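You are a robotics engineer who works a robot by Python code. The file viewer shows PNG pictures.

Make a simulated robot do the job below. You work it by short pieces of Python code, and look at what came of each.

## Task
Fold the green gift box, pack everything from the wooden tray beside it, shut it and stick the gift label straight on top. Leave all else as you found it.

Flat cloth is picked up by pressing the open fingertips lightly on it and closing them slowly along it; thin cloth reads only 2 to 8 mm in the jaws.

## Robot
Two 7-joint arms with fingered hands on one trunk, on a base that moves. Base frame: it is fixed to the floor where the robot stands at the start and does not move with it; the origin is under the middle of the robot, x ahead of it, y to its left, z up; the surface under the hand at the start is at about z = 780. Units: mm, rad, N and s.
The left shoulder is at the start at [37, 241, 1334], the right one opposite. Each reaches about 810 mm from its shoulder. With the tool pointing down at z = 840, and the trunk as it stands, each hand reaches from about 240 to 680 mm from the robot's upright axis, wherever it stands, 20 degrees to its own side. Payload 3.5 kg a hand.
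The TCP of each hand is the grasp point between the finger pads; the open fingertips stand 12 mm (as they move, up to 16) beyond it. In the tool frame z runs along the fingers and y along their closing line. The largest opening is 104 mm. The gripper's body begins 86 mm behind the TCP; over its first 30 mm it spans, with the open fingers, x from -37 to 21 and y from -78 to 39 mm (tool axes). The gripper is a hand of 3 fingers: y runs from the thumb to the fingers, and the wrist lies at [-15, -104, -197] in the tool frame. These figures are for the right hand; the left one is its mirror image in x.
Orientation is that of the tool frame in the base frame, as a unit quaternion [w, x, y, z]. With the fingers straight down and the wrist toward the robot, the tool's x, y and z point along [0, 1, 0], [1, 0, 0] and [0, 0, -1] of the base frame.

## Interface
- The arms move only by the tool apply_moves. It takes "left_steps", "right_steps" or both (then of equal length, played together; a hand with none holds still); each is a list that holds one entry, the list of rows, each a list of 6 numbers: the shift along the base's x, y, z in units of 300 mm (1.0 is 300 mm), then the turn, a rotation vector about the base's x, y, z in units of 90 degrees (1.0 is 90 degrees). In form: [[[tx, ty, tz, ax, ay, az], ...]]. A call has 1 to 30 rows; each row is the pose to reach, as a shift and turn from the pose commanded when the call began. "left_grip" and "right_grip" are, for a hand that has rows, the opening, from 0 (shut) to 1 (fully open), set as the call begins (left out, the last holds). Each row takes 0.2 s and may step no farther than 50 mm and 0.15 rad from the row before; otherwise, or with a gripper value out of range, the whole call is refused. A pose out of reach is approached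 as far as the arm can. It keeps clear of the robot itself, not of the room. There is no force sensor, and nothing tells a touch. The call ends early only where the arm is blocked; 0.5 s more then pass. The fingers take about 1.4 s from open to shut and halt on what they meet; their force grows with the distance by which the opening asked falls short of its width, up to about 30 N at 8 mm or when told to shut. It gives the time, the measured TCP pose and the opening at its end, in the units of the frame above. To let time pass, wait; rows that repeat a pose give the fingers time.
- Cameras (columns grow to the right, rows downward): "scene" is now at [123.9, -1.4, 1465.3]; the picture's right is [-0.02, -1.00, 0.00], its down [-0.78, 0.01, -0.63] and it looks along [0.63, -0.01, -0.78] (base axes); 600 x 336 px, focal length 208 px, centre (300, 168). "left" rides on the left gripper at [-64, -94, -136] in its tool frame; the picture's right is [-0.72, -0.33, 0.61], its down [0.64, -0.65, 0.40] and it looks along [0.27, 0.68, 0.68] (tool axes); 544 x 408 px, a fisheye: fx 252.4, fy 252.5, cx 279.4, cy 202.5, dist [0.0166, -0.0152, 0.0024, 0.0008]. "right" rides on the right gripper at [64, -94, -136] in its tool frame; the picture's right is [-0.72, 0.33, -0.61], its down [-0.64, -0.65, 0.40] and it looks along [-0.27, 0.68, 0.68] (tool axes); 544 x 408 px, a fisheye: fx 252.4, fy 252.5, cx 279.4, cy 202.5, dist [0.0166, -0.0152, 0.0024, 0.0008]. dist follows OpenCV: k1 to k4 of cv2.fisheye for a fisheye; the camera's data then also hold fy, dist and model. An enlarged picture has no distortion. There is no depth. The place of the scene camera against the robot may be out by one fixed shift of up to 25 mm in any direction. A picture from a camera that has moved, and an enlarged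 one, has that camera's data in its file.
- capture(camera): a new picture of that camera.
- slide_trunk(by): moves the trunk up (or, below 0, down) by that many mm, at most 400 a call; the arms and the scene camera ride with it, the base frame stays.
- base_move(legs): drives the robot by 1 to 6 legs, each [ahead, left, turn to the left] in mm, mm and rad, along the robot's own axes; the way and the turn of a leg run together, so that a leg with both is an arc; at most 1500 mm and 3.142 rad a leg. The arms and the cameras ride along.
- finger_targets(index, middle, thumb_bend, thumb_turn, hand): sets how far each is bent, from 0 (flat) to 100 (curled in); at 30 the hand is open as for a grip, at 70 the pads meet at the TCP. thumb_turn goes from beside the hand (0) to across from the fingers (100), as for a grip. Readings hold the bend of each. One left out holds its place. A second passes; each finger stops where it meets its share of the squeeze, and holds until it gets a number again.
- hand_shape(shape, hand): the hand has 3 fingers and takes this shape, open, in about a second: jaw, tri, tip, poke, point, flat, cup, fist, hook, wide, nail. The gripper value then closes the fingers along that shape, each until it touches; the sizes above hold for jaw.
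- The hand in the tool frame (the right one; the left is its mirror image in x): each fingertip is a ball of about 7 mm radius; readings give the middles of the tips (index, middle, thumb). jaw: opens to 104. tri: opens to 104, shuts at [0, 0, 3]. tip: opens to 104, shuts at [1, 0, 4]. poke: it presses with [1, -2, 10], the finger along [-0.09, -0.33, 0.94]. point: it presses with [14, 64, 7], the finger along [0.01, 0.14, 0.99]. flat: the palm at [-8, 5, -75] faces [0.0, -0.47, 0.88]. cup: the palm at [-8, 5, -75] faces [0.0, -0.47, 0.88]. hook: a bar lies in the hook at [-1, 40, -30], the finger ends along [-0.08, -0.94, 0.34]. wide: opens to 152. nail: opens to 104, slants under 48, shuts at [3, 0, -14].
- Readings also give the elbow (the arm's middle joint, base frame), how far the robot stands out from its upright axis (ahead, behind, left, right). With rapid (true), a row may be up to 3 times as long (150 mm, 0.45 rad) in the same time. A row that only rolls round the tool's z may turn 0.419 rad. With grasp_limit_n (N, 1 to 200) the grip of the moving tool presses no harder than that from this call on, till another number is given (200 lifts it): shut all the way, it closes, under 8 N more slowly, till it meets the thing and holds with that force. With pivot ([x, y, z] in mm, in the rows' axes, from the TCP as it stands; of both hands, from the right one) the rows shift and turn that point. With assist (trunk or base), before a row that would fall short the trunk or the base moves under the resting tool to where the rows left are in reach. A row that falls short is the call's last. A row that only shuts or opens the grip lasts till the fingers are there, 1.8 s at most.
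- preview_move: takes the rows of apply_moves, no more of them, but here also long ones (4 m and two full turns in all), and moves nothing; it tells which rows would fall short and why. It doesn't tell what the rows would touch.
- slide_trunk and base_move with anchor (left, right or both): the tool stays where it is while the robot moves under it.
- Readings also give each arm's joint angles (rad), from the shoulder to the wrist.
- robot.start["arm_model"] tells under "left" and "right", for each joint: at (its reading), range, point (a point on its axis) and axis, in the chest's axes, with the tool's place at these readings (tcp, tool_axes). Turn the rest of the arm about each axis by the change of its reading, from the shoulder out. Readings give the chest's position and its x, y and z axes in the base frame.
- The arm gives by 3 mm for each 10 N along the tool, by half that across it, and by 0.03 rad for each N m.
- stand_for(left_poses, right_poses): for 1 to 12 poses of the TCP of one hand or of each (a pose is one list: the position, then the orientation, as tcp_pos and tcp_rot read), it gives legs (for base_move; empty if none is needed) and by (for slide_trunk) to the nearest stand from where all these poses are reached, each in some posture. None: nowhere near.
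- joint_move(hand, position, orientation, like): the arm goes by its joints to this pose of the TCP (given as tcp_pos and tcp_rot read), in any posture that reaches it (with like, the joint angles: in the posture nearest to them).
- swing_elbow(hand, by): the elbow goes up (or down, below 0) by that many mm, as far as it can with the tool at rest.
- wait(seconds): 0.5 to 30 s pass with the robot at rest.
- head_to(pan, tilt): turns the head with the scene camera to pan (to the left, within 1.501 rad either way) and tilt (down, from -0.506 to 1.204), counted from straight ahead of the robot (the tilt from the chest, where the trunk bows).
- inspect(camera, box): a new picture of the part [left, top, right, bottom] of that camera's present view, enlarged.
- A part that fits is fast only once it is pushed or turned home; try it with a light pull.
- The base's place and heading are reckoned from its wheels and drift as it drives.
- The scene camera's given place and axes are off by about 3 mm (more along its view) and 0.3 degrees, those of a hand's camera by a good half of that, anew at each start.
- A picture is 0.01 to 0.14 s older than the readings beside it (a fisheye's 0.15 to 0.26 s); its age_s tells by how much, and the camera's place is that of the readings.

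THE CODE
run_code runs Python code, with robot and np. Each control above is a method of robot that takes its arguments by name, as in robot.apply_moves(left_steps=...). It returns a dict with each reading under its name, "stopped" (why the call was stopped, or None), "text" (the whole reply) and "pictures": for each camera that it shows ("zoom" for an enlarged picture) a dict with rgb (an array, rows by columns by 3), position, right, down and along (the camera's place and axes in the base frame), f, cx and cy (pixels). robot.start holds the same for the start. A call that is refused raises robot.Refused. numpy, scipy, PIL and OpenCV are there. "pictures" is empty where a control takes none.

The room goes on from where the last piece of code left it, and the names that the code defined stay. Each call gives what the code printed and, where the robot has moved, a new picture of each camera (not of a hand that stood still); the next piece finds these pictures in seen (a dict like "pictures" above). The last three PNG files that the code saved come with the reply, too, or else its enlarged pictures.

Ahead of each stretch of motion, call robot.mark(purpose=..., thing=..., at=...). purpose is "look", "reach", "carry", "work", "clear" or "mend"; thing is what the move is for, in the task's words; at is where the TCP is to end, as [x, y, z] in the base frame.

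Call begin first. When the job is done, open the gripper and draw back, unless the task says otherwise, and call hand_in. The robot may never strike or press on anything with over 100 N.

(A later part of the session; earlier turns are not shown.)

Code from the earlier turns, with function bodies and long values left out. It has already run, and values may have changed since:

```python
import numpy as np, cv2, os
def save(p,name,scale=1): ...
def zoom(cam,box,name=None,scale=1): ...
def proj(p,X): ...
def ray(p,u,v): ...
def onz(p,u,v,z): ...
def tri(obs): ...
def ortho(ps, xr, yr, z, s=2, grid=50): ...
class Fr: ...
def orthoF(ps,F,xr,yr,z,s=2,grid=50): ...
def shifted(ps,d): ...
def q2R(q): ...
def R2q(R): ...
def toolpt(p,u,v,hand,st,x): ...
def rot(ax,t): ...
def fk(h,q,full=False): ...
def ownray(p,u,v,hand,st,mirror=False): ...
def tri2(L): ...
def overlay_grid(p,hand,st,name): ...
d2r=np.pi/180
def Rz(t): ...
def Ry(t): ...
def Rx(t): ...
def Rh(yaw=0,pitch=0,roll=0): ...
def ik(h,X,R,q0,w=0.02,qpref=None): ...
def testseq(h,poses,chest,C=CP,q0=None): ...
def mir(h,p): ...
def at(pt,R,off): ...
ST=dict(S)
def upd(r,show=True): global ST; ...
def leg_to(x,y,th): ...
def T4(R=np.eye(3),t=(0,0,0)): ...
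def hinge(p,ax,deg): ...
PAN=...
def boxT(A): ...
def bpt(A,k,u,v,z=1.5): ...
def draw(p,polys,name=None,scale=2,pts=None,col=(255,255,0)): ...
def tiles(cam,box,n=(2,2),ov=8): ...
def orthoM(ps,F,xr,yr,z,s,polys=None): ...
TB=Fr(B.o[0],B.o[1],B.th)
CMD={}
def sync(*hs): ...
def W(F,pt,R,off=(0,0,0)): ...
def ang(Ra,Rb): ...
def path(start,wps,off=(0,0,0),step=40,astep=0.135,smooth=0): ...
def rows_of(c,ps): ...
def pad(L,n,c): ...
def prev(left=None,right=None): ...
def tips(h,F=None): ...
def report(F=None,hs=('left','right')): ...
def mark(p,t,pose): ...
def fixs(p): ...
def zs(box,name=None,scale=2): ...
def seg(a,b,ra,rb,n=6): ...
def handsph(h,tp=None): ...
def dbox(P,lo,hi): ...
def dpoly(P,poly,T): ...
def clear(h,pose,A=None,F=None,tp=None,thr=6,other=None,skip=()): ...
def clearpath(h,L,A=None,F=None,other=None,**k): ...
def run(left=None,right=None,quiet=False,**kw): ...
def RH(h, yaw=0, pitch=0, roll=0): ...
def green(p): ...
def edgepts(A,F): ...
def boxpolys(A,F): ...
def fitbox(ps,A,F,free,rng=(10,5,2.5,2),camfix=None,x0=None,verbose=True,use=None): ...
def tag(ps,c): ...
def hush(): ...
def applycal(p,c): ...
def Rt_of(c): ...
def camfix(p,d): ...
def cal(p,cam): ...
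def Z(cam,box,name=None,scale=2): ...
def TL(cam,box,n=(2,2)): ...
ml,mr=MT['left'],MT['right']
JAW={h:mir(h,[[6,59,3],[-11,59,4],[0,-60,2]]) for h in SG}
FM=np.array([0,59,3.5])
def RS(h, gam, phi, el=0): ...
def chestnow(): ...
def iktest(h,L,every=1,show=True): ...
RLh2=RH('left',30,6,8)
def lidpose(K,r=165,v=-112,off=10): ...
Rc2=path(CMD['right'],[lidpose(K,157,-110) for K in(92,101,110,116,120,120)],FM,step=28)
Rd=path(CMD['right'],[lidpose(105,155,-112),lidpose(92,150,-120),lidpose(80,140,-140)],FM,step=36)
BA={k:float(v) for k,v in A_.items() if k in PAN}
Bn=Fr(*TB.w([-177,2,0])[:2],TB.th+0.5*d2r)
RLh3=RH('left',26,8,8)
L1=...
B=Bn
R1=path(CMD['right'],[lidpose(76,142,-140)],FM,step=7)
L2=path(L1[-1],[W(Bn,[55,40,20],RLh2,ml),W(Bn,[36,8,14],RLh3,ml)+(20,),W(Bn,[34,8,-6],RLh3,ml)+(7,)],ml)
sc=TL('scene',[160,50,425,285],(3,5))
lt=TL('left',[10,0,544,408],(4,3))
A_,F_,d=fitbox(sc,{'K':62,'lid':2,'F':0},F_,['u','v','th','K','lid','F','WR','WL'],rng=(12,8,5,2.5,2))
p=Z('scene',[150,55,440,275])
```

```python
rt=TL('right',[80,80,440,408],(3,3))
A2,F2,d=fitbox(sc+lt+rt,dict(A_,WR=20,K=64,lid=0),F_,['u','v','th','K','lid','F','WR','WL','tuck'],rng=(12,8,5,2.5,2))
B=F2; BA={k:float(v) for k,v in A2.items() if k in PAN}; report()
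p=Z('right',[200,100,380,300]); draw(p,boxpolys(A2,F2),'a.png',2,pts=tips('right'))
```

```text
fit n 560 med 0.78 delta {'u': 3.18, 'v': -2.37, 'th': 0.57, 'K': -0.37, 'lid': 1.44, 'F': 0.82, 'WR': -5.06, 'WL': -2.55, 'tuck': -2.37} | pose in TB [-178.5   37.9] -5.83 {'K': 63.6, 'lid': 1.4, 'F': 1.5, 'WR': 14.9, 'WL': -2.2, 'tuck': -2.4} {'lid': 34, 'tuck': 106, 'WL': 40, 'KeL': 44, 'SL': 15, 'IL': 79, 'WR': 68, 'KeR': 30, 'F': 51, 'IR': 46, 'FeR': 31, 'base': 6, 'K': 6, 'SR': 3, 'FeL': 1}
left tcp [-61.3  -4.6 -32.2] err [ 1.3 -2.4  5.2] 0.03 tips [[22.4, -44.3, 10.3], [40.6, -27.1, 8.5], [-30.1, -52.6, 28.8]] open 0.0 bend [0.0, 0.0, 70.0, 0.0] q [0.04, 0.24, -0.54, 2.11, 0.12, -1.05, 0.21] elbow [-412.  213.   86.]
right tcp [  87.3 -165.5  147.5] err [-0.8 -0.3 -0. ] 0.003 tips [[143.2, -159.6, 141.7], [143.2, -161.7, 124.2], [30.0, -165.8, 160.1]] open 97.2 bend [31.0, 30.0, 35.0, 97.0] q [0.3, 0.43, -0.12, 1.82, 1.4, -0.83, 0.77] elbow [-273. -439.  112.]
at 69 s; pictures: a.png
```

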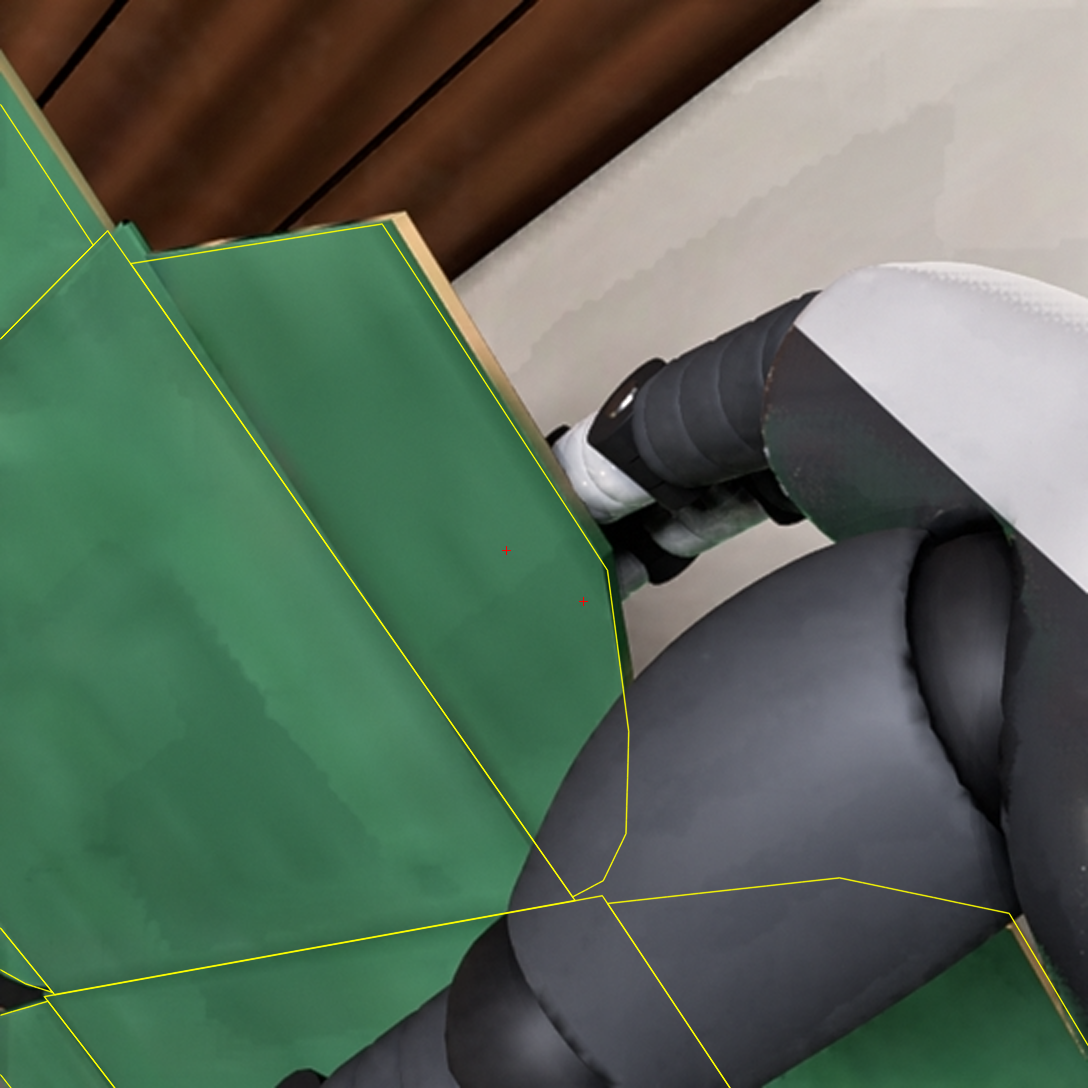

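```python
Rc=path(CMD['right'],[lidpose(57,158,-155),lidpose(52,160,-115)],FM,step=20)
clearpath('right',Rc,BA,B,tp=JAW['right'],thr=12)
mark('reach','green gift box: back wall',Rc[-1]); r=run(right=Rc)
def meas(A,F,free,cams='slr',rng=(14,8,4,2.5,2),box=None,show=None,scale=1):
    ps=[]
    P=np.concatenate(list(boxpolys(A,F).values()))
    for c,cam in(('s','scene'),('l','left'),('r','right')):
        if c not in cams: continue
        full=cal(robot.capture(camera=cam)['pictures'][cam],cam); uv=proj(full,P); Wd,Hd=(600,336) if c=='s' else (544,408)
        uv=uv[np.isfinite(uv).all(1)]; lo=np.clip(uv.min(0)-15,0,[Wd,Hd]); hi=np.clip(uv.max(0)+15,0,[Wd,Hd])
        if (hi-lo).min()<30: continue
        n=(max(1,int(np.ceil((hi[0]-lo[0])/(110 if c=='s' else 150)))),max(1,int(np.ceil((hi[1]-lo[1])/(62 if c=='s' else 150)))))
        ps+=TL(cam,[lo[0],lo[1],hi[0],hi[1]],n)
        if c=='s': sb=[int(max(0,lo[0]-10)),int(max(0,lo[1]-5)),int(min(600,hi[0]+10)),int(min(336,hi[1]+5))]
    A2,F2,d=fitbox(ps,A,F,free,rng=rng)
    if show: draw(Z('scene',sb),boxpolys(A2,F2),show,scale)
    else: hush()
    return {k:(float(v) if k in PAN else v) for k,v in A2.items()},F2
BA,B=meas(dict(BA,K=58),B,['u','v','th','K','lid','WR'],'sl',show='a.png')
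print(ST['time'],clear('right',(np.array(ST['right_tcp_pos']),q2R(ST['right_tcp_rot'])),BA,B,thr=25))
```

```text
right clearance {'index/WR': (6.7, 4), 'palm/WR': (-3.0, 4), 'middle/WR': (9.9, 4)}
right tcp [ 133.9 -108.6  143.4] err [-0.6 -0.4  0.3] 0.003 tips [[189.4, -116.3, 126.1], [183.8, -115.6, 109.7], [81.1, -97.8, 166.8]] open 94.7 bend [32.0, 30.0, 35.0, 97.0] q [0.42, 0.22, -0.21, 1.8, 0.84, -0.86, 1.3] elbow [-242. -374.  104.]
fit n 424 med 0.58 delta {'u': -3.29, 'v': 2.25, 'th': -0.4, 'K': -1.77, 'lid': 0.64, 'WR': 1.02} | pose in TB [-181.5   40.5] -6.24 {'K': 56.2, 'lid': 2.1, 'F': 1.5, 'WR': 16.0, 'WL': -2.2, 'tuck': -2.4} {'lid': 17, 'tuck': 88, 'WL': 50, 'KeL': 34, 'SL': 13, 'IL': 33, 'F': 27, 'WR': 35, 'KeR': 38, 'FeR': 24, 'SR': 7, 'IR': 53, 'base': 2, 'K': 3}
70.6 {'index/lid': 14.5, 'index/WR': -5.1, 'middle/lid': 20.9, 'middle/WR': 0.5, 'palm/WR': 0.8}
at 73 s; pictures: scene, right, left, a.png
```

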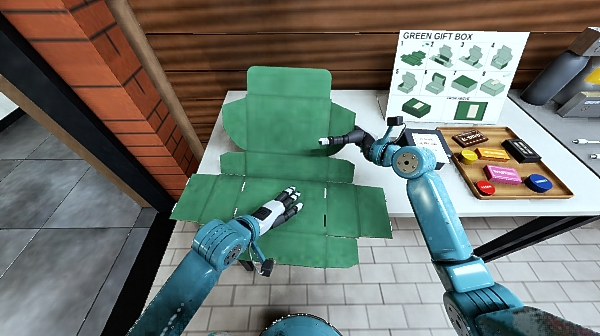

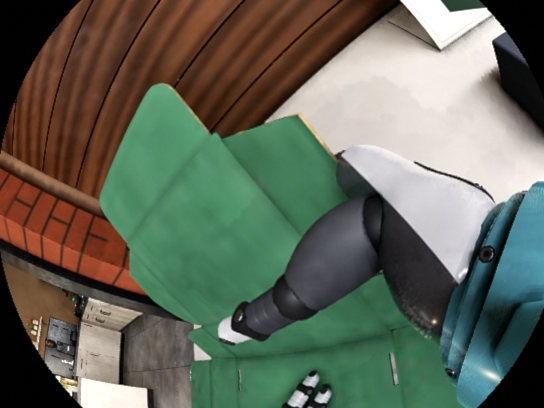

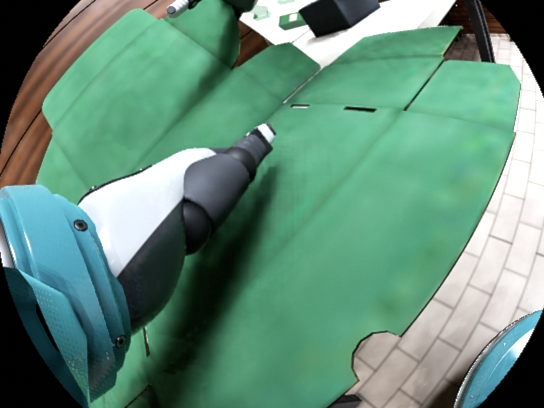

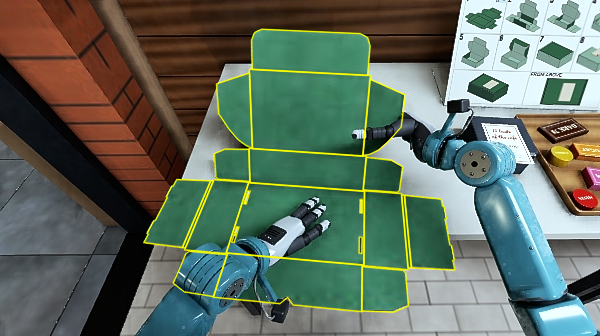

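```python
RLs=RH('left',55,-4,4)
HL=lambda z,u=25,v=224: W(B,[u,v,z],RLs,ml)
L1=path(CMD['left'],[(CMD['left'][0]+[0,0,45],CMD['left'][1],16),W(B,[28,110,62],RH('left',38,2,6),ml),W(B,[24,215,40],RLs,ml),HL(14)+(20,),HL(-8)+(7,)],ml)
clearpath('left',L1[:-4],BA,B,other=CMD['right'],thr=10)
def lidpose(K,r=165,v=-116,off=10):
    k=K*d2r; pt=[82+r*np.cos(k)+off*np.sin(k),v,r*np.sin(k)-off*np.cos(k)]
    return W(B,pt,RS('right',np.interp(K,[20,90,150],[13,4,4]),np.interp(K,[20,90,150],[52,85,108]),np.interp(K,[20,60,150],[-10,-6,-12])),FM)
Ks=[58,66,76,86,96,106,116,125,133,140,146,151]
Rc=[lidpose(K,np.interp(K,[58,110],[162,150])) for K in Ks]
clearpath('right',Rc,[{'K':K-3,'lid':6,'WR':20} for K in Ks],B,tp=JAW['right'],other=HL(9.6),thr=10)
print(clear('left',HL(9.6),{'K':160,'lid':6,'WR':20,'F':160},B,thr=20))
Rc2=path(CMD['right'],Rc,FM,step=30)
r=prev(left=L1,right=Rc2)
```

```text
left clearance {'index/table': (7.7, 0), 'index/base': (6.1, 0), 'middle/table': (3.1, 0), 'middle/base': (1.5, 0), 'middle/BL': (9.9, 12), 'middle/IL': (6.4, 12)}
right clearance {'index/lid': (-0.6, 0), 'index/WR': (-9.6, 2), 'middle/lid': (-7.4, 11), 'middle/WR': (-7.5, 11), 'palm/WR': (2.5, 6)}
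{'index/table': 9.0, 'index/SL': 11.9, 'index/BL': 8.8, 'index/IL': 7.4, 'middle/table': 3.6, 'middle/KeL': 16.8, 'middle/SL': 11.4, 'middle/BL': 6.6, 'middle/IL': 2.0}
17 rows; every row is in reach
left fingertips at the last pose, as now bent (base frame): [[577.0, 556.0, 777.0], [602.0, 554.0, 773.0], [537.0, 578.0, 807.0]]
right fingertips at the last pose, as now bent (base frame): [[452.0, 243.0, 863.0], [465.0, 235.0, 851.0], [352.0, 259.0, 826.0]]
at 76 s; pictures: scene
```

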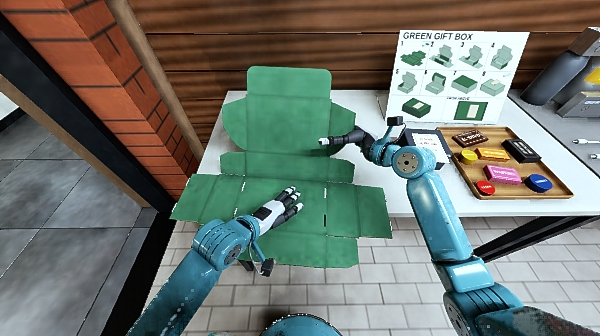

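```python
mark('work','green gift box: hold the side panel down',L1[-1]); r=run(left=L1)
BA,B=meas(BA,B,['u','v','th','K','lid'],'s'); print(ST['left_fingertips']); report()
```

```text
left tcp [-46.5 303.9 -13.5] err [-0.4 -0.2  4.9] 0.038 tips [[0.8, 220.3, 6.8], [26.7, 220.5, 7.6], [-45.1, 235.4, 34.5]] open 0.0 bend [0.0, 0.0, 70.0, 0.0] q [0.32, 0.85, -0.14, 1.59, 1.4, -1.33, -0.98] elbow [-357.  382.  185.]
fit n 326 med 0.63 delta {'u': -9.08, 'v': 3.66, 'th': 0.01, 'K': -0.34, 'lid': 0.29} | pose in TB [-190.1   45.1] -6.23 {'K': 55.9, 'lid': 2.4, 'F': 1.5, 'WR': 16.0, 'WL': -2.2, 'tuck': -2.4} {'lid': 9, 'tuck': 48, 'WL': 40, 'KeL': 34, 'SL': 4, 'IL': 25, 'F': 41, 'FeL': 14, 'WR': 29, 'KeR': 31, 'FeR': 18, 'SR': 2, 'IR': 31}
[[-10.9, 94.8, -22.8], [10.3, 109.6, -25.4], [-41.3, 55.2, -47.4]]
left tcp [-37.4 300.2 -13.5] err [-0.4 -0.2  4.9] 0.038 tips [[9.9, 216.7, 6.8], [35.8, 216.8, 7.6], [-36.0, 231.7, 34.5]] open 0.0 bend [0.0, 0.0, 70.0, 0.0] q [0.32, 0.85, -0.14, 1.59, 1.4, -1.33, -0.98] elbow [-348.  378.  185.]
right tcp [ 145.7 -112.7  142.3] err [-1.9  0.4 -0.8] 0.004 tips [[201.1, -118.8, 125.3], [195.6, -119.2, 108.6], [92.8, -102.5, 165.8]] open 97.9 bend [30.0, 30.0, 35.0, 97.0] q [0.42, 0.22, -0.21, 1.8, 0.85, -0.86, 1.29] elbow [-230. -382.  101.]
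at 80 s; pictures: scene, left
```

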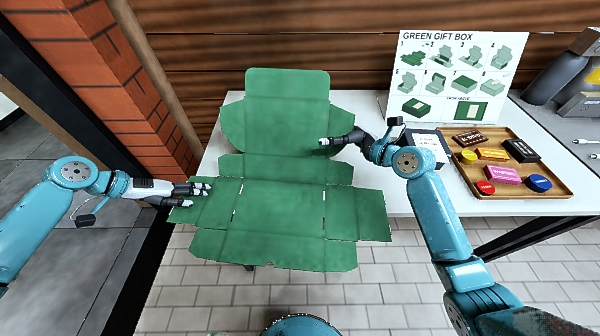

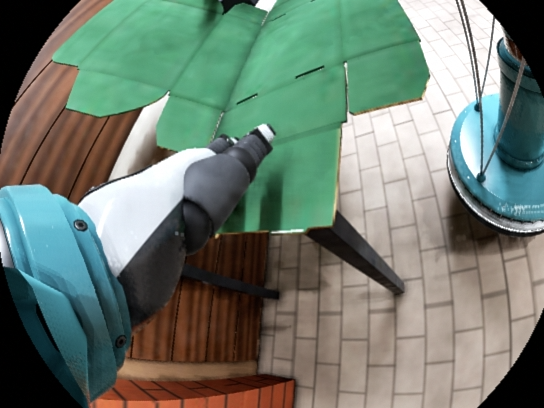

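```python
Ks=[56,64,74,85,96,106,116,126]
Rc=[lidpose(K,np.interp(K,[58,110],[164,152])) for K in Ks]
Rc2=path(CMD['right'],Rc,FM,step=32)
mark('work','green gift box: back wall',Rc2[-1]); r=run(right=Rc2)
BA,B=meas(dict(BA,K=123,lid=6,WR=18),B,['u','v','th','K','lid'],'sl',show='a.png'); report()
```

```text
right tcp [ -60.6 -114.3  117.7] err [-2.8  2.7 -2.9] 0.008 tips [[-3.0, -114.7, 132.0], [0.4, -115.4, 115.7], [-118.6, -111.0, 109.3]] open 95.6 bend [31.0, 29.0, 35.0, 97.0] q [-0.18, 0.59, -0.44, 2.23, 0.96, -0.15, 0.71] elbow [-381. -493.  130.]
fit n 249 med 0.71 delta {'u': -5.68, 'v': -1.68, 'th': -2.54, 'K': -2.89, 'lid': 1.32} | pose in TB [-196.   44.] -8.77 {'K': 120.1, 'lid': 7.3, 'F': 1.5, 'WR': 18.0, 'WL': -2.2, 'tuck': -2.4} {'KeL': 22, 'SL': 32, 'IL': 31, 'WL': 5, 'base': 39, 'K': 2, 'lid': 6, 'KeR': 12, 'WR': 19, 'FeR': 14, 'SR': 5, 'IR': 18, 'FeL': 21, 'F': 23}
left tcp [-42.6 297.5 -10.6] err [ 2.  -2.9  7.8] 0.055 tips [[7.6, 214.7, 12.1], [32.5, 219.0, 7.0], [-39.3, 229.5, 38.0]] open 0.0 bend [0.0, 0.0, 70.0, 0.0] q [0.32, 0.85, -0.14, 1.6, 1.41, -1.32, -0.99] elbow [-360.  362.  187.]
right tcp [ -49.9 -115.   117.7] err [-2.9  2.6 -2.9] 0.008 tips [[7.7, -112.8, 132.0], [11.1, -113.4, 115.7], [-108.0, -114.2, 109.3]] open 95.6 bend [31.0, 29.0, 35.0, 97.0] q [-0.18, 0.59, -0.44, 2.23, 0.96, -0.15, 0.71] elbow [-353. -508.  130.]
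at 84 s; pictures: scene, right, left, a.png
```

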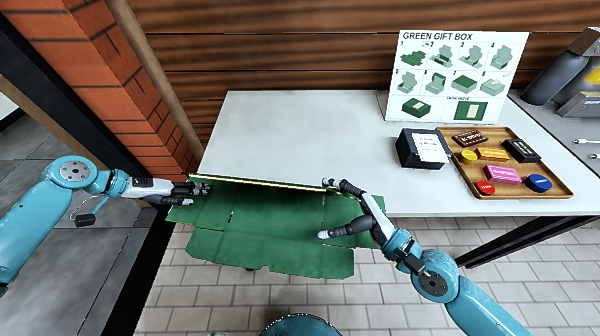

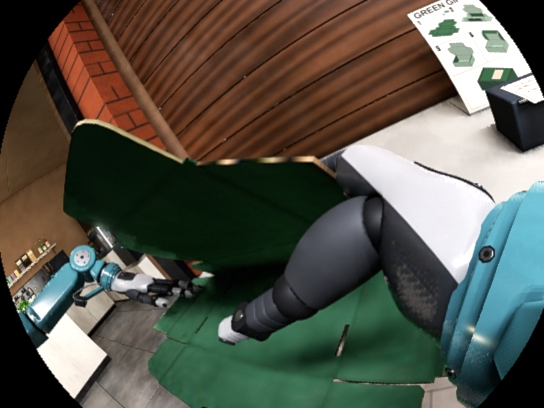

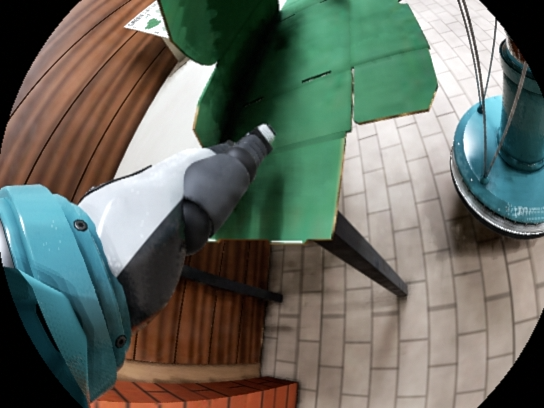

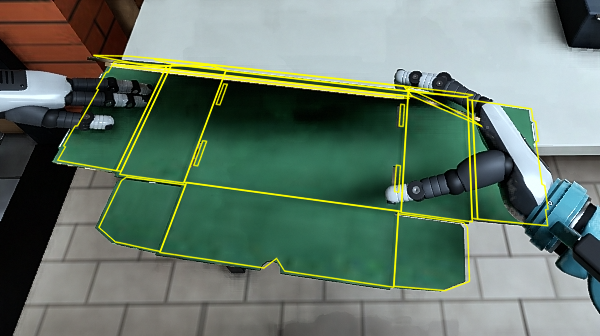

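```python
Ks=[131,138,145,150,153,153]
Rc2=path(CMD['right'],[lidpose(K,150) for K in Ks],FM,step=22)
mark('work','green gift box: back wall',Rc2[-1]); r=run(right=Rc2)
BA,B=meas(dict(BA,K=149,lid=6,WR=18),B,['u','v','th','K','lid'],'sl',show='a.png'); report()
```

```text
right tcp [-104.3 -121.8   59.7] err [-0.7 -2.5 -0.2] 0.013 tips [[-49.8, -119.3, 83.0], [-44.4, -120.5, 69.1], [-160.3, -121.0, 42.1]] open 95.6 bend [31.0, 29.0, 35.0, 97.0] q [-0.18, 0.75, -0.74, 2.08, 0.8, 0.33, 0.66] elbow [-347. -541.  155.]
fit n 211 med 0.32 delta {'u': -8.1, 'v': 4.4, 'th': -1.02, 'K': -12.62, 'lid': 20.37} | pose in TB [-203.3   49.6] -9.79 {'K': 136.4, 'lid': 26.4, 'F': 1.5, 'WR': 18.0, 'WL': -2.2, 'tuck': -2.4} {'base': 37, 'K': 61, 'KeL': 8, 'SL': 8, 'IL': 18, 'WL': 4, 'FeL': 10, 'KeR': 5, 'SR': 7, 'lid': 4, 'F': 4, 'FeR': 10, 'IR': 34, 'WR': 1}
left tcp [-39.6 292.3 -10.5] err [ 2.2 -3.   7.9] 0.055 tips [[12.1, 210.4, 12.2], [35.7, 217.1, 7.4], [-35.1, 224.4, 38.1]] open 0.0 bend [0.0, 0.0, 70.0, 0.0] q [0.32, 0.85, -0.14, 1.6, 1.4, -1.32, -0.99] elbow [-358.  351.  187.]
right tcp [ -94.  -127.9   59.7] err [-0.7 -2.5 -0.2] 0.013 tips [[-39.5, -124.5, 83.0], [-34.1, -125.5, 69.1], [-150.0, -128.1, 42.1]] open 95.6 bend [31.0, 29.0, 35.0, 97.0] q [-0.18, 0.75, -0.74, 2.08, 0.8, 0.33, 0.66] elbow [-329. -551.  155.]
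at 88 s; pictures: scene, right, a.png
```

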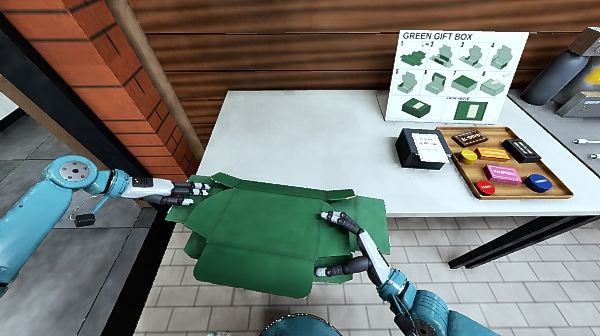

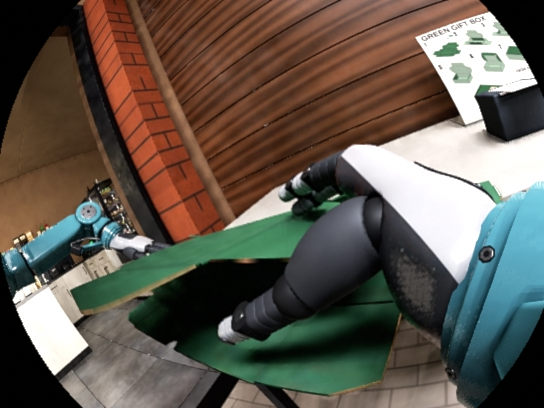

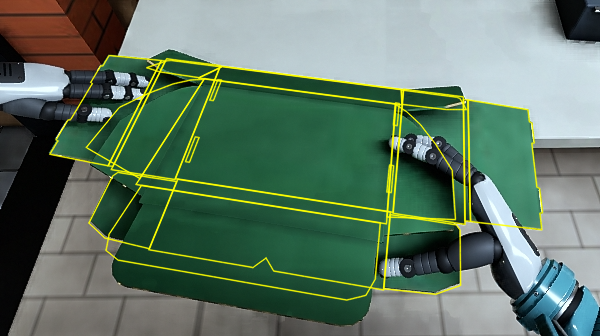

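```python
BA2,B_=meas(dict(BA,K=130,lid=38,WR=18,KeL=-15,KeR=-15),B,['u','v','th','K','lid','KeL','KeR','tuck','WL','SL','tilt'],'slr')
p=Z('scene',[160,160,400,305]); draw(p,boxpolys(BA2,B_),'a.png',2)
p=Z('left',[150,0,440,200],'b.png',1.5)
```

```text
fit n 400 med 0.46 delta {'u': -0.18, 'v': 0.85, 'th': -0.04, 'K': 9.21, 'lid': -12.26, 'KeL': 2.82, 'KeR': 3.54, 'tuck': -0.0, 'WL': -3.15, 'SL': 4.14, 'tilt': -0.42} | pose in TB [-203.3   50.5] -9.83 {'K': 139.2, 'lid': 25.7, 'F': 1.5, 'WR': 18.0, 'WL': -5.4, 'tuck': -2.4, 'KeL': -12.2, 'KeR': -11.5, 'SL': 4.1} {'base': 41, 'K': 65, 'KeL': 34, 'SL': 28, 'IL': 28, 'WL': 2, 'FeL': 29, 'KeR': 18, 'SR': 6, 'lid': 23, 'F': 38, 'FeR': 38, 'IR': 35, 'WR': 15}
at 94 s; pictures: a.png, b.png
```

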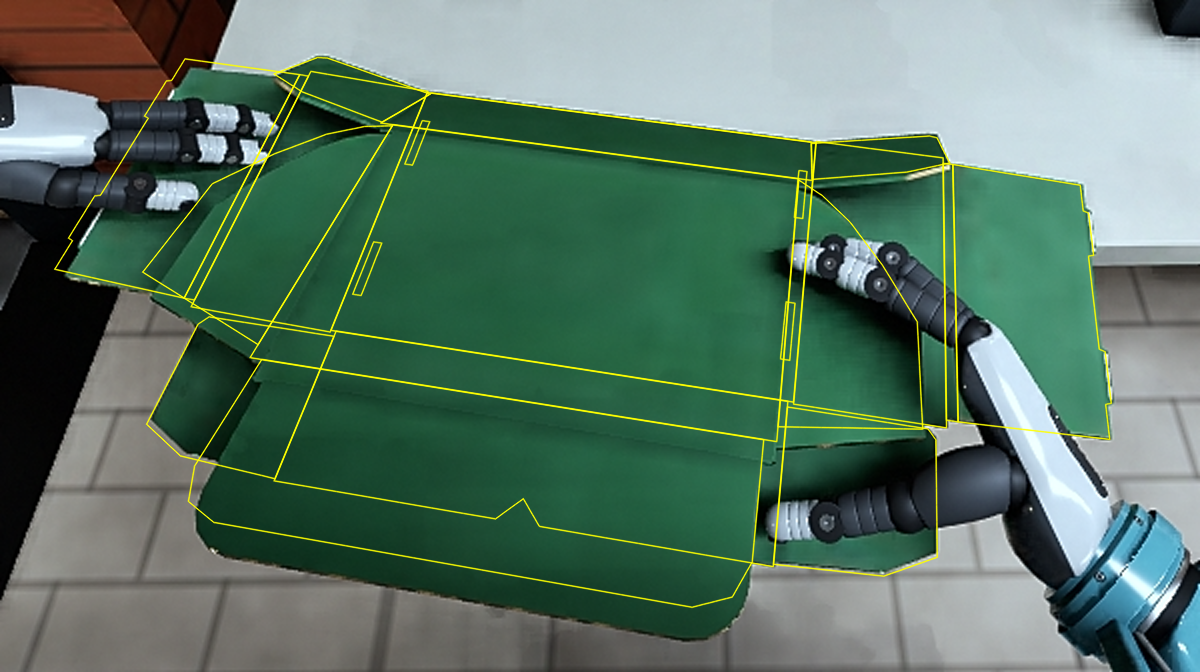

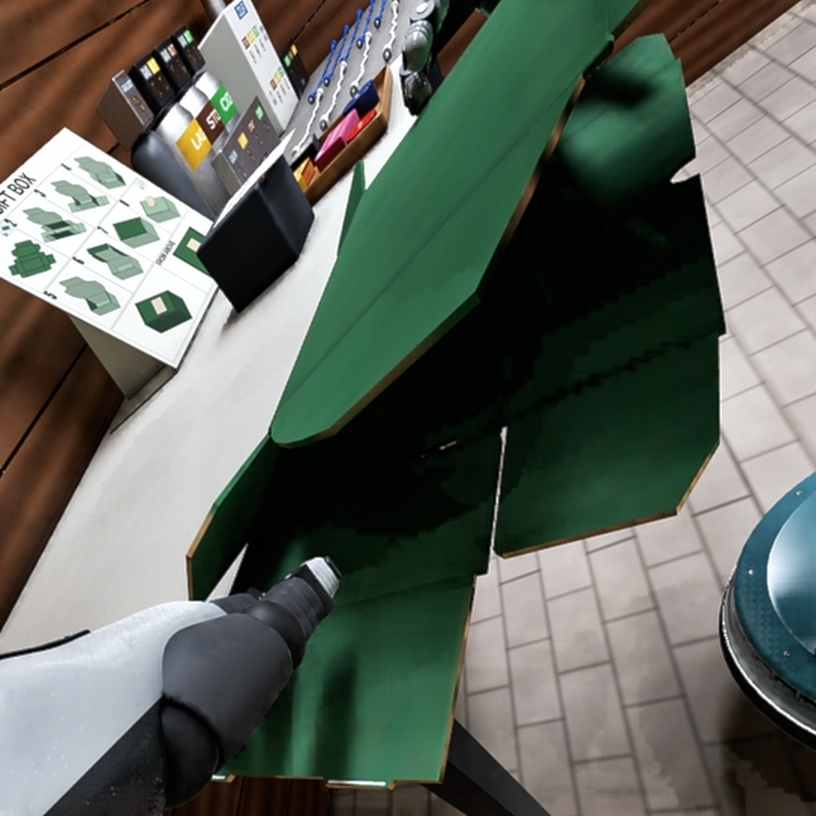

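```python
B=B_; BA=dict(BA2); BA.pop('M',None); BA['SL']=0
Rc2=path(CMD['right'],[lidpose(K,148,v) for K,v in((143,-124),(130,-124),(115,-124),(100,-124),(85,-126),(70,-130))],FM,step=40)
mark('clear','green gift box: back wall',Rc2[-1]); r=run(right=Rc2)
BA,B=meas(dict(BA,K=75,lid=6,WR=16,WL=0,KeL=0,KeR=0),B,['u','v','th','K','lid','KeL','KeR','WR'],'slr',rng=(25,14,8,4,2.5,2),show='a.png'); report()
print(clear('right',(np.array(ST['right_tcp_pos']),q2R(ST['right_tcp_rot'])),BA,B,thr=25))
```

```text
right tcp [  82.8 -124.5  148.4] err [-2.3  0.8 -2.3] 0.005 tips [[141.0, -130.8, 138.6], [136.7, -129.4, 122.2], [26.8, -115.9, 164.0]] open 95.5 bend [31.0, 30.0, 35.0, 97.0] q [0.1, 0.22, -0.16, 2.14, 0.75, -0.79, 1.23] elbow [-284. -416.   84.]
fit n 488 med 0.74 delta {'u': 0.53, 'v': 0.05, 'th': 0.02, 'K': 7.75, 'lid': 8.55, 'KeL': 0.08, 'KeR': 0.91, 'WR': -5.61} | pose in TB [-202.8   50.5] -9.82 {'K': 82.8, 'lid': 14.6, 'F': 1.5, 'WR': 10.4, 'WL': 0.0, 'tuck': -2.4, 'KeL': 0.1, 'KeR': 0.9, 'SL': 0.0} {'tuck': 70, 'WL': 58, 'KeL': 55, 'SL': 7, 'IL': 72, 'FeL': 22, 'F': 42, 'lid': 12, 'KeR': 28, 'WR': 25, 'FeR': 32, 'SR': 26, 'IR': 34, 'base': 4, 'K': 1}
left tcp [-40.1 291.6 -10.3] err [ 2.2 -2.8  8.1] 0.055 tips [[11.6, 209.7, 12.4], [35.2, 216.4, 7.6], [-35.6, 223.6, 38.3]] open 0.0 bend [0.0, 0.0, 70.0, 0.0] q [0.32, 0.85, -0.13, 1.6, 1.41, -1.32, -0.99] elbow [-359.  350.  187.]
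right tcp [  82.2 -124.5  148.4] err [-2.3  0.8 -2.3] 0.005 tips [[140.4, -130.9, 138.6], [136.1, -129.5, 122.2], [26.3, -115.9, 164.0]] open 95.5 bend [31.0, 30.0, 35.0, 97.0] q [0.1, 0.22, -0.16, 2.14, 0.75, -0.79, 1.23] elbow [-284. -416.   84.]
{'thumb/WR': 15.7, 'palm/WR': 15.7}
at 100 s; pictures: scene, right, a.png
```

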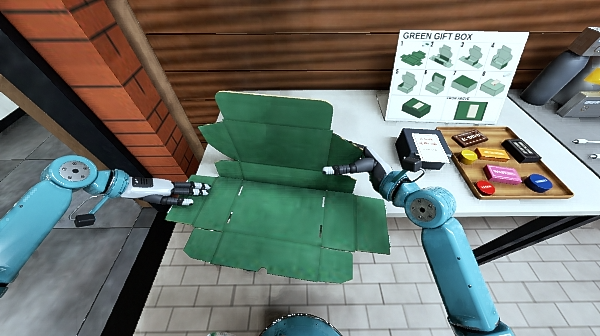

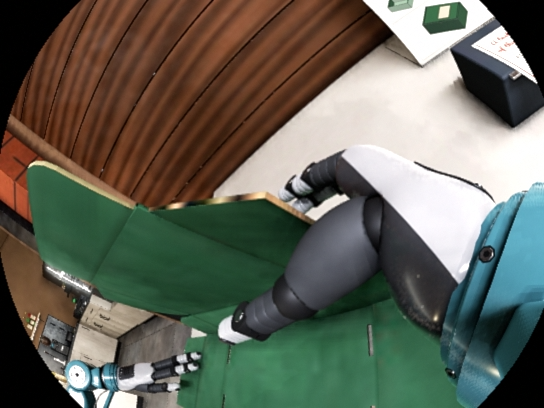

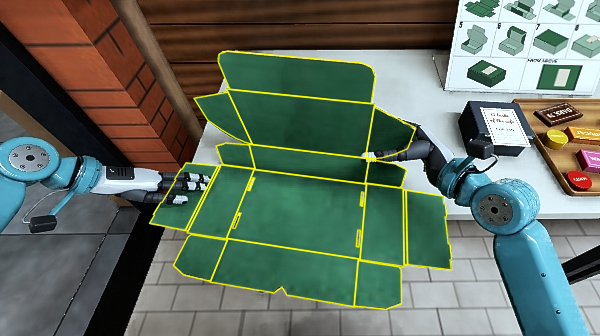

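```python
def earK(e,r=54,h=44,Kw=85):
    pt=bpt({'K':Kw,'KeR':e},'KeR',82+h,-(125+r),-7.5)
    return W(B,pt,RS('right',np.interp(e,[0,60,150],[-2,5,28]),90,-18),FM)
es=[-12,0,20,40,60,80,100,118,132,144,150]
Re=[earK(e) for e in es]
R1=path(CMD['right'],[W(B,[128,-175,105],RS('right',3,82,-12),FM),Re[0]],FM,step=35)
clearpath('right',R1,BA,B,tp=JAW['right'],thr=10)
clearpath('right',Re,[dict(BA,K=85,KeR=max(e,0)) for e in es],B,tp=JAW['right'],thr=10)
R2=path(Re[0],Re[1:],FM,step=24)
print([B.l(p[0]+p[1]@FM).round().tolist() for p in Re])
o=iktest('right',R1+R2,4)
r=prev(right=R1+R2)
```

```text
right clearance {'index/KeR': (-2.9, 3)}
right clearance {'index/KeR': (-8.2, 1), 'middle/KeR': (0.5, 1)}
[[106.0, -176.0, 43.0], [95.0, -179.0, 44.0], [76.0, -179.0, 46.0], [58.0, -172.0, 48.0], [44.0, -160.0, 49.0], [34.0, -143.0, 50.0], [31.0, -124.0, 50.0], [34.0, -107.0, 50.0], [40.0, -95.0, 49.0], [47.0, -86.0, 49.0], [51.0, -83.0, 48.0]]
0 [ 0.06  0.36 -0.16  2.12  0.87 -0.69  1.14] 0 0.0 [-285. -456.   96.]
4 [-0.01  0.69 -0.37  1.94  1.55 -0.3   0.34] 0 0.0 [-286. -541.  142.]
8 [-0.34  0.26 -0.26  2.18  0.67 -0.37  0.78] 0 0.0 [-405. -444.  110.]
12 [-0.38 -0.21 -0.38  2.05 -0.21 -0.28  1.21] 0 0.0 [-440. -305.  117.]
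13 [-0.36 -0.21 -0.41  2.03 -0.43 -0.28  1.44] 0 0.0 [-434. -304.  114.]
14 rows; every row is in reach
right fingertips at the last pose, as now bent (base frame): [[537.0, 260.0, 834.0], [535.0, 258.0, 817.0], [450.0, 340.0, 829.0]]
at 102 s; pictures: scene
```

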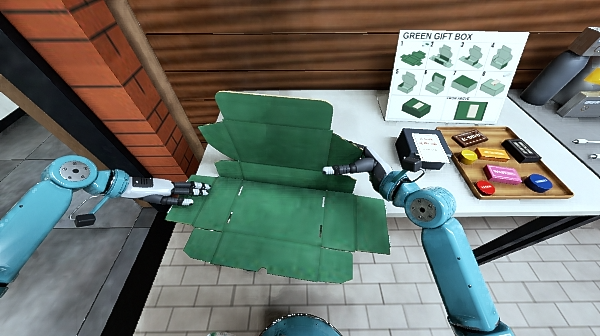

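```python
Re[0]=earK(-19)
R1=path(CMD['right'],[W(B,[130,-172,105],RS('right',3,82,-12),FM),Re[0]],FM,step=35); R2=path(Re[0],Re[1:],FM,step=24)
mark('work','green gift box: back right ear',R2[-1]); r=run(right=R1+R2)
BA,B=meas(dict(BA,KeR=145,K=80),B,['u','v','th','K','lid','KeR'],'sl',rng=(20,12,6,3,2)); report()
p=Z('scene',[270,140,420,260]); draw(p,boxpolys(BA,B),'a.png',1.5 and 1)
```

```text
right tcp [ -4.5 -65.8  53.5] err [-2.1 -7.9  4.3] 0.022 tips [[51.4, -92.5, 58.5], [47.4, -94.0, 41.8], [-55.6, -36.9, 53.9]] open 97.8 bend [29.0, 30.0, 35.0, 97.0] q [-0.14, 0.17, -0.7, 2.06, -0.92, -0.63, 2.24] elbow [-361. -397.   88.]
fit n 95 med 0.93 delta {'u': -5.71, 'v': 13.84, 'th': -0.56, 'K': -6.43, 'lid': 14.79, 'KeR': 91.93} | pose in TB [-206.1   65.1] -10.38 {'K': 73.6, 'lid': 29.3, 'F': 1.5, 'WR': 10.4, 'WL': 0.0, 'tuck': -2.4, 'KeL': 0.1, 'KeR': 236.9, 'SL': 0.0} {'lid': 27, 'WL': 5, 'IL': 2, 'SL': 1, 'FeL': 10, 'K': 5, 'KeR': 11, 'base': 5, 'SR': 5, 'F': 2, 'IR': 6, 'tuck': 1, 'KeL': 15}
left tcp [-35.5 284.3  -8.6] err [3.8 4.1 9.8] 0.071 tips [[19.9, 204.9, 14.3], [47.5, 218.6, 6.0], [-28.1, 216.5, 39.8]] open 0.0 bend [0.0, 2.0, 70.0, 0.0] q [0.3, 0.85, -0.12, 1.6, 1.4, -1.3, -0.96] elbow [-360.  333.  185.]
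right tcp [  2.  -79.6  53.5] err [-2.1 -8.   4.3] 0.022 tips [[58.1, -105.8, 58.5], [54.1, -107.3, 41.8], [-49.4, -51.3, 53.9]] open 97.8 bend [29.0, 30.0, 35.0, 97.0] q [-0.14, 0.17, -0.7, 2.06, -0.92, -0.63, 2.24] elbow [-351. -415.   88.]
at 110 s; pictures: scene, right, a.png
```

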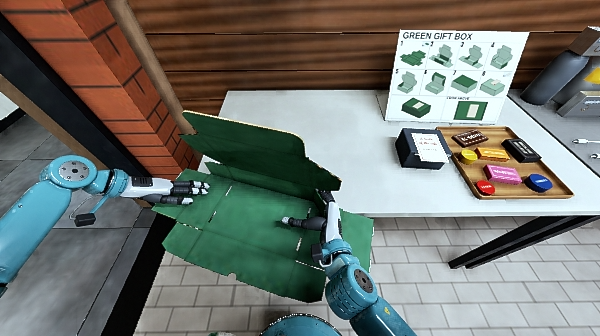

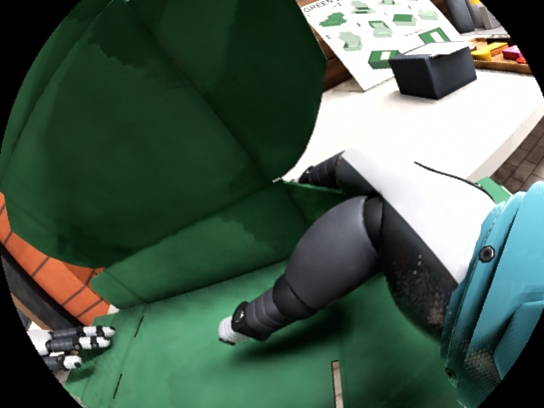

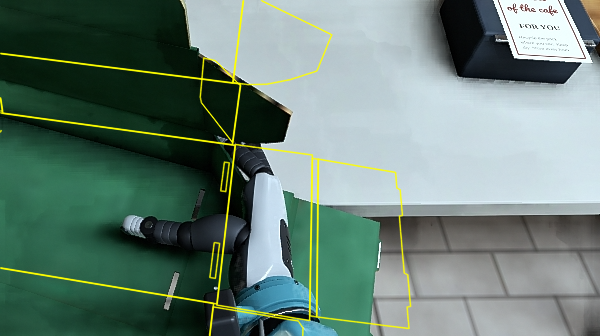

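```python
p=Z('scene',[140,100,400,310],'a.png',2)
full=cal(robot.capture(camera='scene')['pictures']['scene'],'scene')
pts=[TB.l(onz(full,u,v,782)).round() for u,v in((151,208),(374,219),(163,251),(319,301))]; print(pts)
p2=Z('right',[230,130,380,280],'b.png',1.5)
```

```text
[array([-192.,  400.,    2.]), array([-236., -207.,    2.]), array([-309.,  321.,    2.]), array([-418.,  -47.,    2.])]
at 112 s; pictures: a.png, b.png
```

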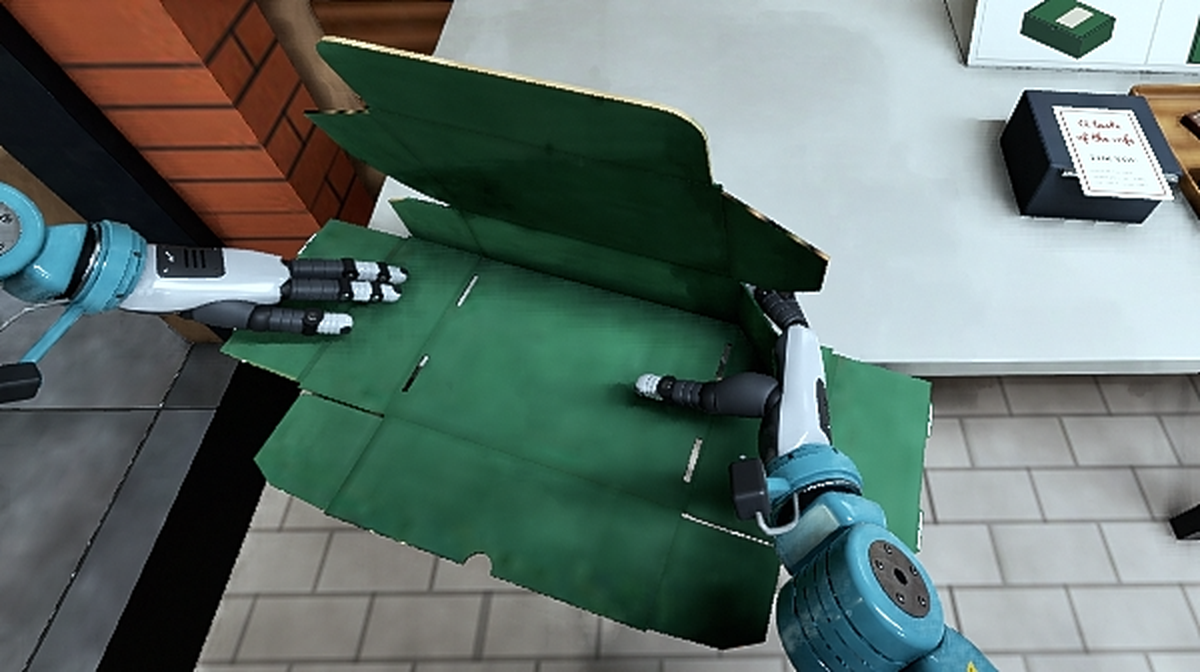

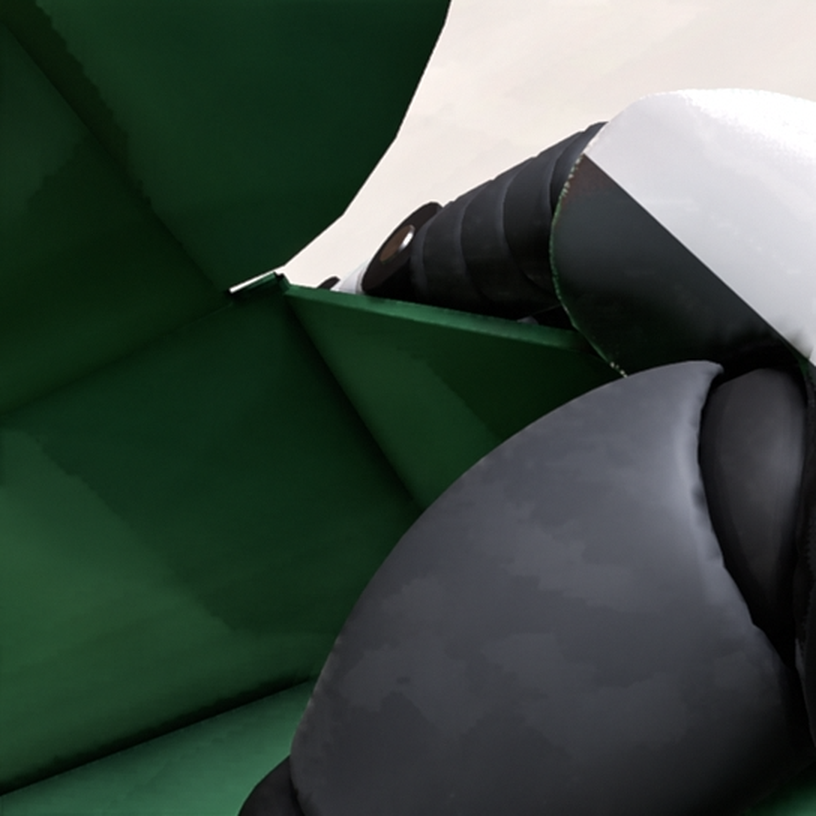

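```python
full=cal(robot.capture(camera='scene')['pictures']['scene'],'scene'); p=Z('scene',[140,100,400,310])
obsP=[TB.l(onz(p,u/2,v/2,782))[:2] for u,v in((222,350),(928,380),(330,510),(478,553),(682,514))]
mod=np.array([[-76,290.5],[76,-290.5],[-161,125],[-150,0],[-83,-126]],float); O=np.array(obsP)
a_=mod-mod.mean(0); b_=O-O.mean(0); th=np.arctan2((a_[:,0]*b_[:,1]-a_[:,1]*b_[:,0]).sum(),(a_*b_).sum()); t=O.mean(0)-rot([0,0,1],th)[:2,:2]@mod.mean(0); print(t,th/d2r)
Bg=Fr(*TB.w([t[0],t[1],0])[:2],TB.th+th)
BA,B=meas(dict(K=90,lid=14,KeR=45,WR=12,F=1),Bg,['u','v','th','K','lid','KeR','tilt','roll'],'sl',rng=(14,10,6,3,2)); report()
draw(p,boxpolys(BA,B),'a.png',2)
print('table edge in blank frame',[B.l(TB.w([-219,v,0]))[:2].round().tolist() for v in(-200,-100,0,100,200,305)],B.l(TB.w([-100,305,0])).round())
```

```text
[-216.75327337   95.63123028] -18.428830857203796
fit n 352 med 0.68 delta {'u': -0.79, 'v': -1.27, 'th': 0.37, 'K': 1.7, 'lid': -0.5, 'KeR': 0.63, 'tilt': 1.19, 'roll': -0.46} | pose in TB [-217.9   94.7] -18.05 {'K': 91.7, 'lid': 13.5, 'KeR': 45.6, 'WR': 12.0, 'F': 1.0} {'tuck': 52, 'WL': 34, 'KeL': 42, 'SL': 7, 'IL': 42, 'F': 41, 'FeL': 16, 'lid': 7, 'KeR': 19, 'SR': 30, 'WR': 14, 'FeR': 18, 'IR': 29, 'K': 1}
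left tcp [-52.7 252.6  -8.6] err [3.3 4.6 9.8] 0.071 tips [[12.8, 181.3, 14.3], [38.3, 198.5, 6.0], [-36.4, 186.3, 39.8]] open 0.0 bend [0.0, 2.0, 70.0, 0.0] q [0.3, 0.85, -0.12, 1.6, 1.4, -1.3, -0.96] elbow [-381.  258.  185.]
right tcp [  33.1 -103.1   53.5] err [-1.  -8.2  4.3] 0.022 tips [[92.1, -121.6, 58.5], [88.4, -123.6, 41.8], [-21.6, -81.9, 53.9]] open 97.8 bend [29.0, 30.0, 35.0, 97.0] q [-0.14, 0.17, -0.7, 2.06, -0.92, -0.63, 2.24] elbow [-272. -482.   88.]
table edge in blank frame [[90.0, -281.0], [59.0, -185.0], [28.0, -90.0], [-3.0, 5.0], [-34.0, 100.0], [-66.0, 200.0]] [ 47. 237.   0.]
at 115 s; pictures: a.png
```

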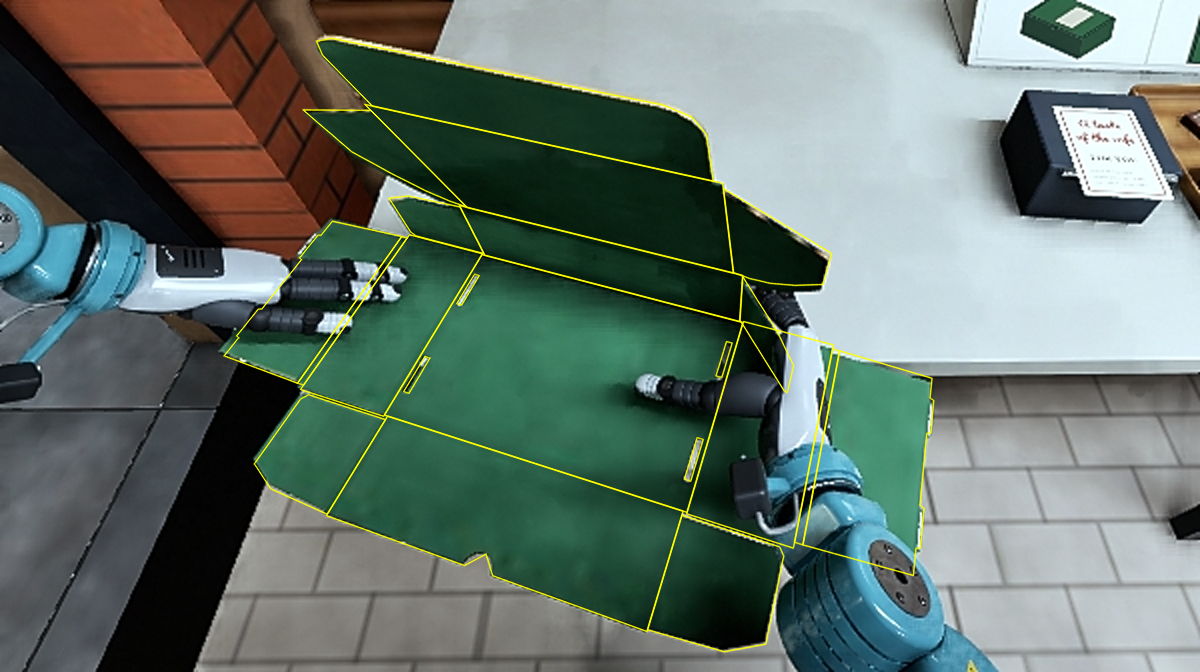

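```python
BA.pop('M',None)
print(B.l(CMD['right'][0]+CMD['right'][1]@FM))
Rp=RS('right',-2,90,-36)
R1=path(CMD['right'],[W(B,[96,-165,50],RS('right',28,90,-18),FM)+(25,),W(B,[85,-228,58],RS('right',18,90,-20),FM),W(B,[-40,-255,55],RS('right',8,90,-28),FM),W(B,[-104,-243,25],Rp,FM),W(B,[-98,-238,-12],Rp,FM)+(20,)],FM,step=40)
clearpath('right',R1,dict(BA,KeR=30,K=85),B,tp=JAW['right'],thr=10)
piv=np.array(ST['left_tcp_pos'])+q2R(ST['left_tcp_rot'])@np.array(ST['left_fingertips'][1])
def about(F,piv,deg):
    o=piv+Rz(deg)@(F.o-piv); return Fr(o[0],o[1],F.th+deg*d2r)
R2=path(R1[-1],[W(about(B,piv,a_),[-86,-238,-12],RS('right',-2-a_*0.6,90,-36),FM) for a_ in(0,2,5,8,11,14,16.5)],FM,step=25)
print(TB.l(about(B,piv,16.5).o),TB.l(R2[-1][0]+R2[-1][1]@FM))
clearpath('right',R2,tp=JAW['right'],thr=20)
o=iktest('right',R1+R2,4)
r=prev(right=R1+R2)
```

```text
[  90.72774727 -111.78439972   48.14998774]
right clearance {'index/K': (-1.1, 0), 'index/KeR': (-8.2, 1), 'middle/K': (1.4, 0), 'middle/KeR': (-8.0, 0)}
[-163.62969292   74.14452077    0.        ] [-256.05435116 -161.43494045  -12.        ]
right clearance {}
0 [-0.22  0.08 -0.61  2.06 -0.96 -0.53  2.21] 0 0.0 [-305. -469.   91.]
4 [-0.44  0.34 -0.36  2.3  -0.52 -0.39  1.96] 0 0.0 [-326. -561.  127.]
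8 [-0.92  0.39 -0.28  2.48 -0.44 -0.18  1.65] 0 0.0 [-412. -606.  223.]
12 [-0.9   0.43 -0.38  2.3  -0.57 -0.13  1.61] 0 0.0 [-404. -615.  222.]
16 [-0.53  0.92 -0.43  2.26 -0.17 -0.15  1.67] 0 0.0 [-247. -686.  216.]
19 [ 0.32  1.25 -1.11  2.04  0.2   0.11  1.66] 0 0.0 [-106. -688.  264.]
20 rows; right hand would fall short: row 9, 10, 11, 12, 13, 14, 15 (row 9: the arm would meet the robot's body; short by 36.0 mm and 0.052 rad; another posture of the arm reaches the last pose; with assist the robot looks for a place from which the rows are in reach)
right fingertips at the last pose, as now bent (base frame): [[428.0, 152.0, 772.0], [435.0, 142.0, 758.0], [318.0, 137.0, 769.0]]
at 117 s; pictures: scene
```

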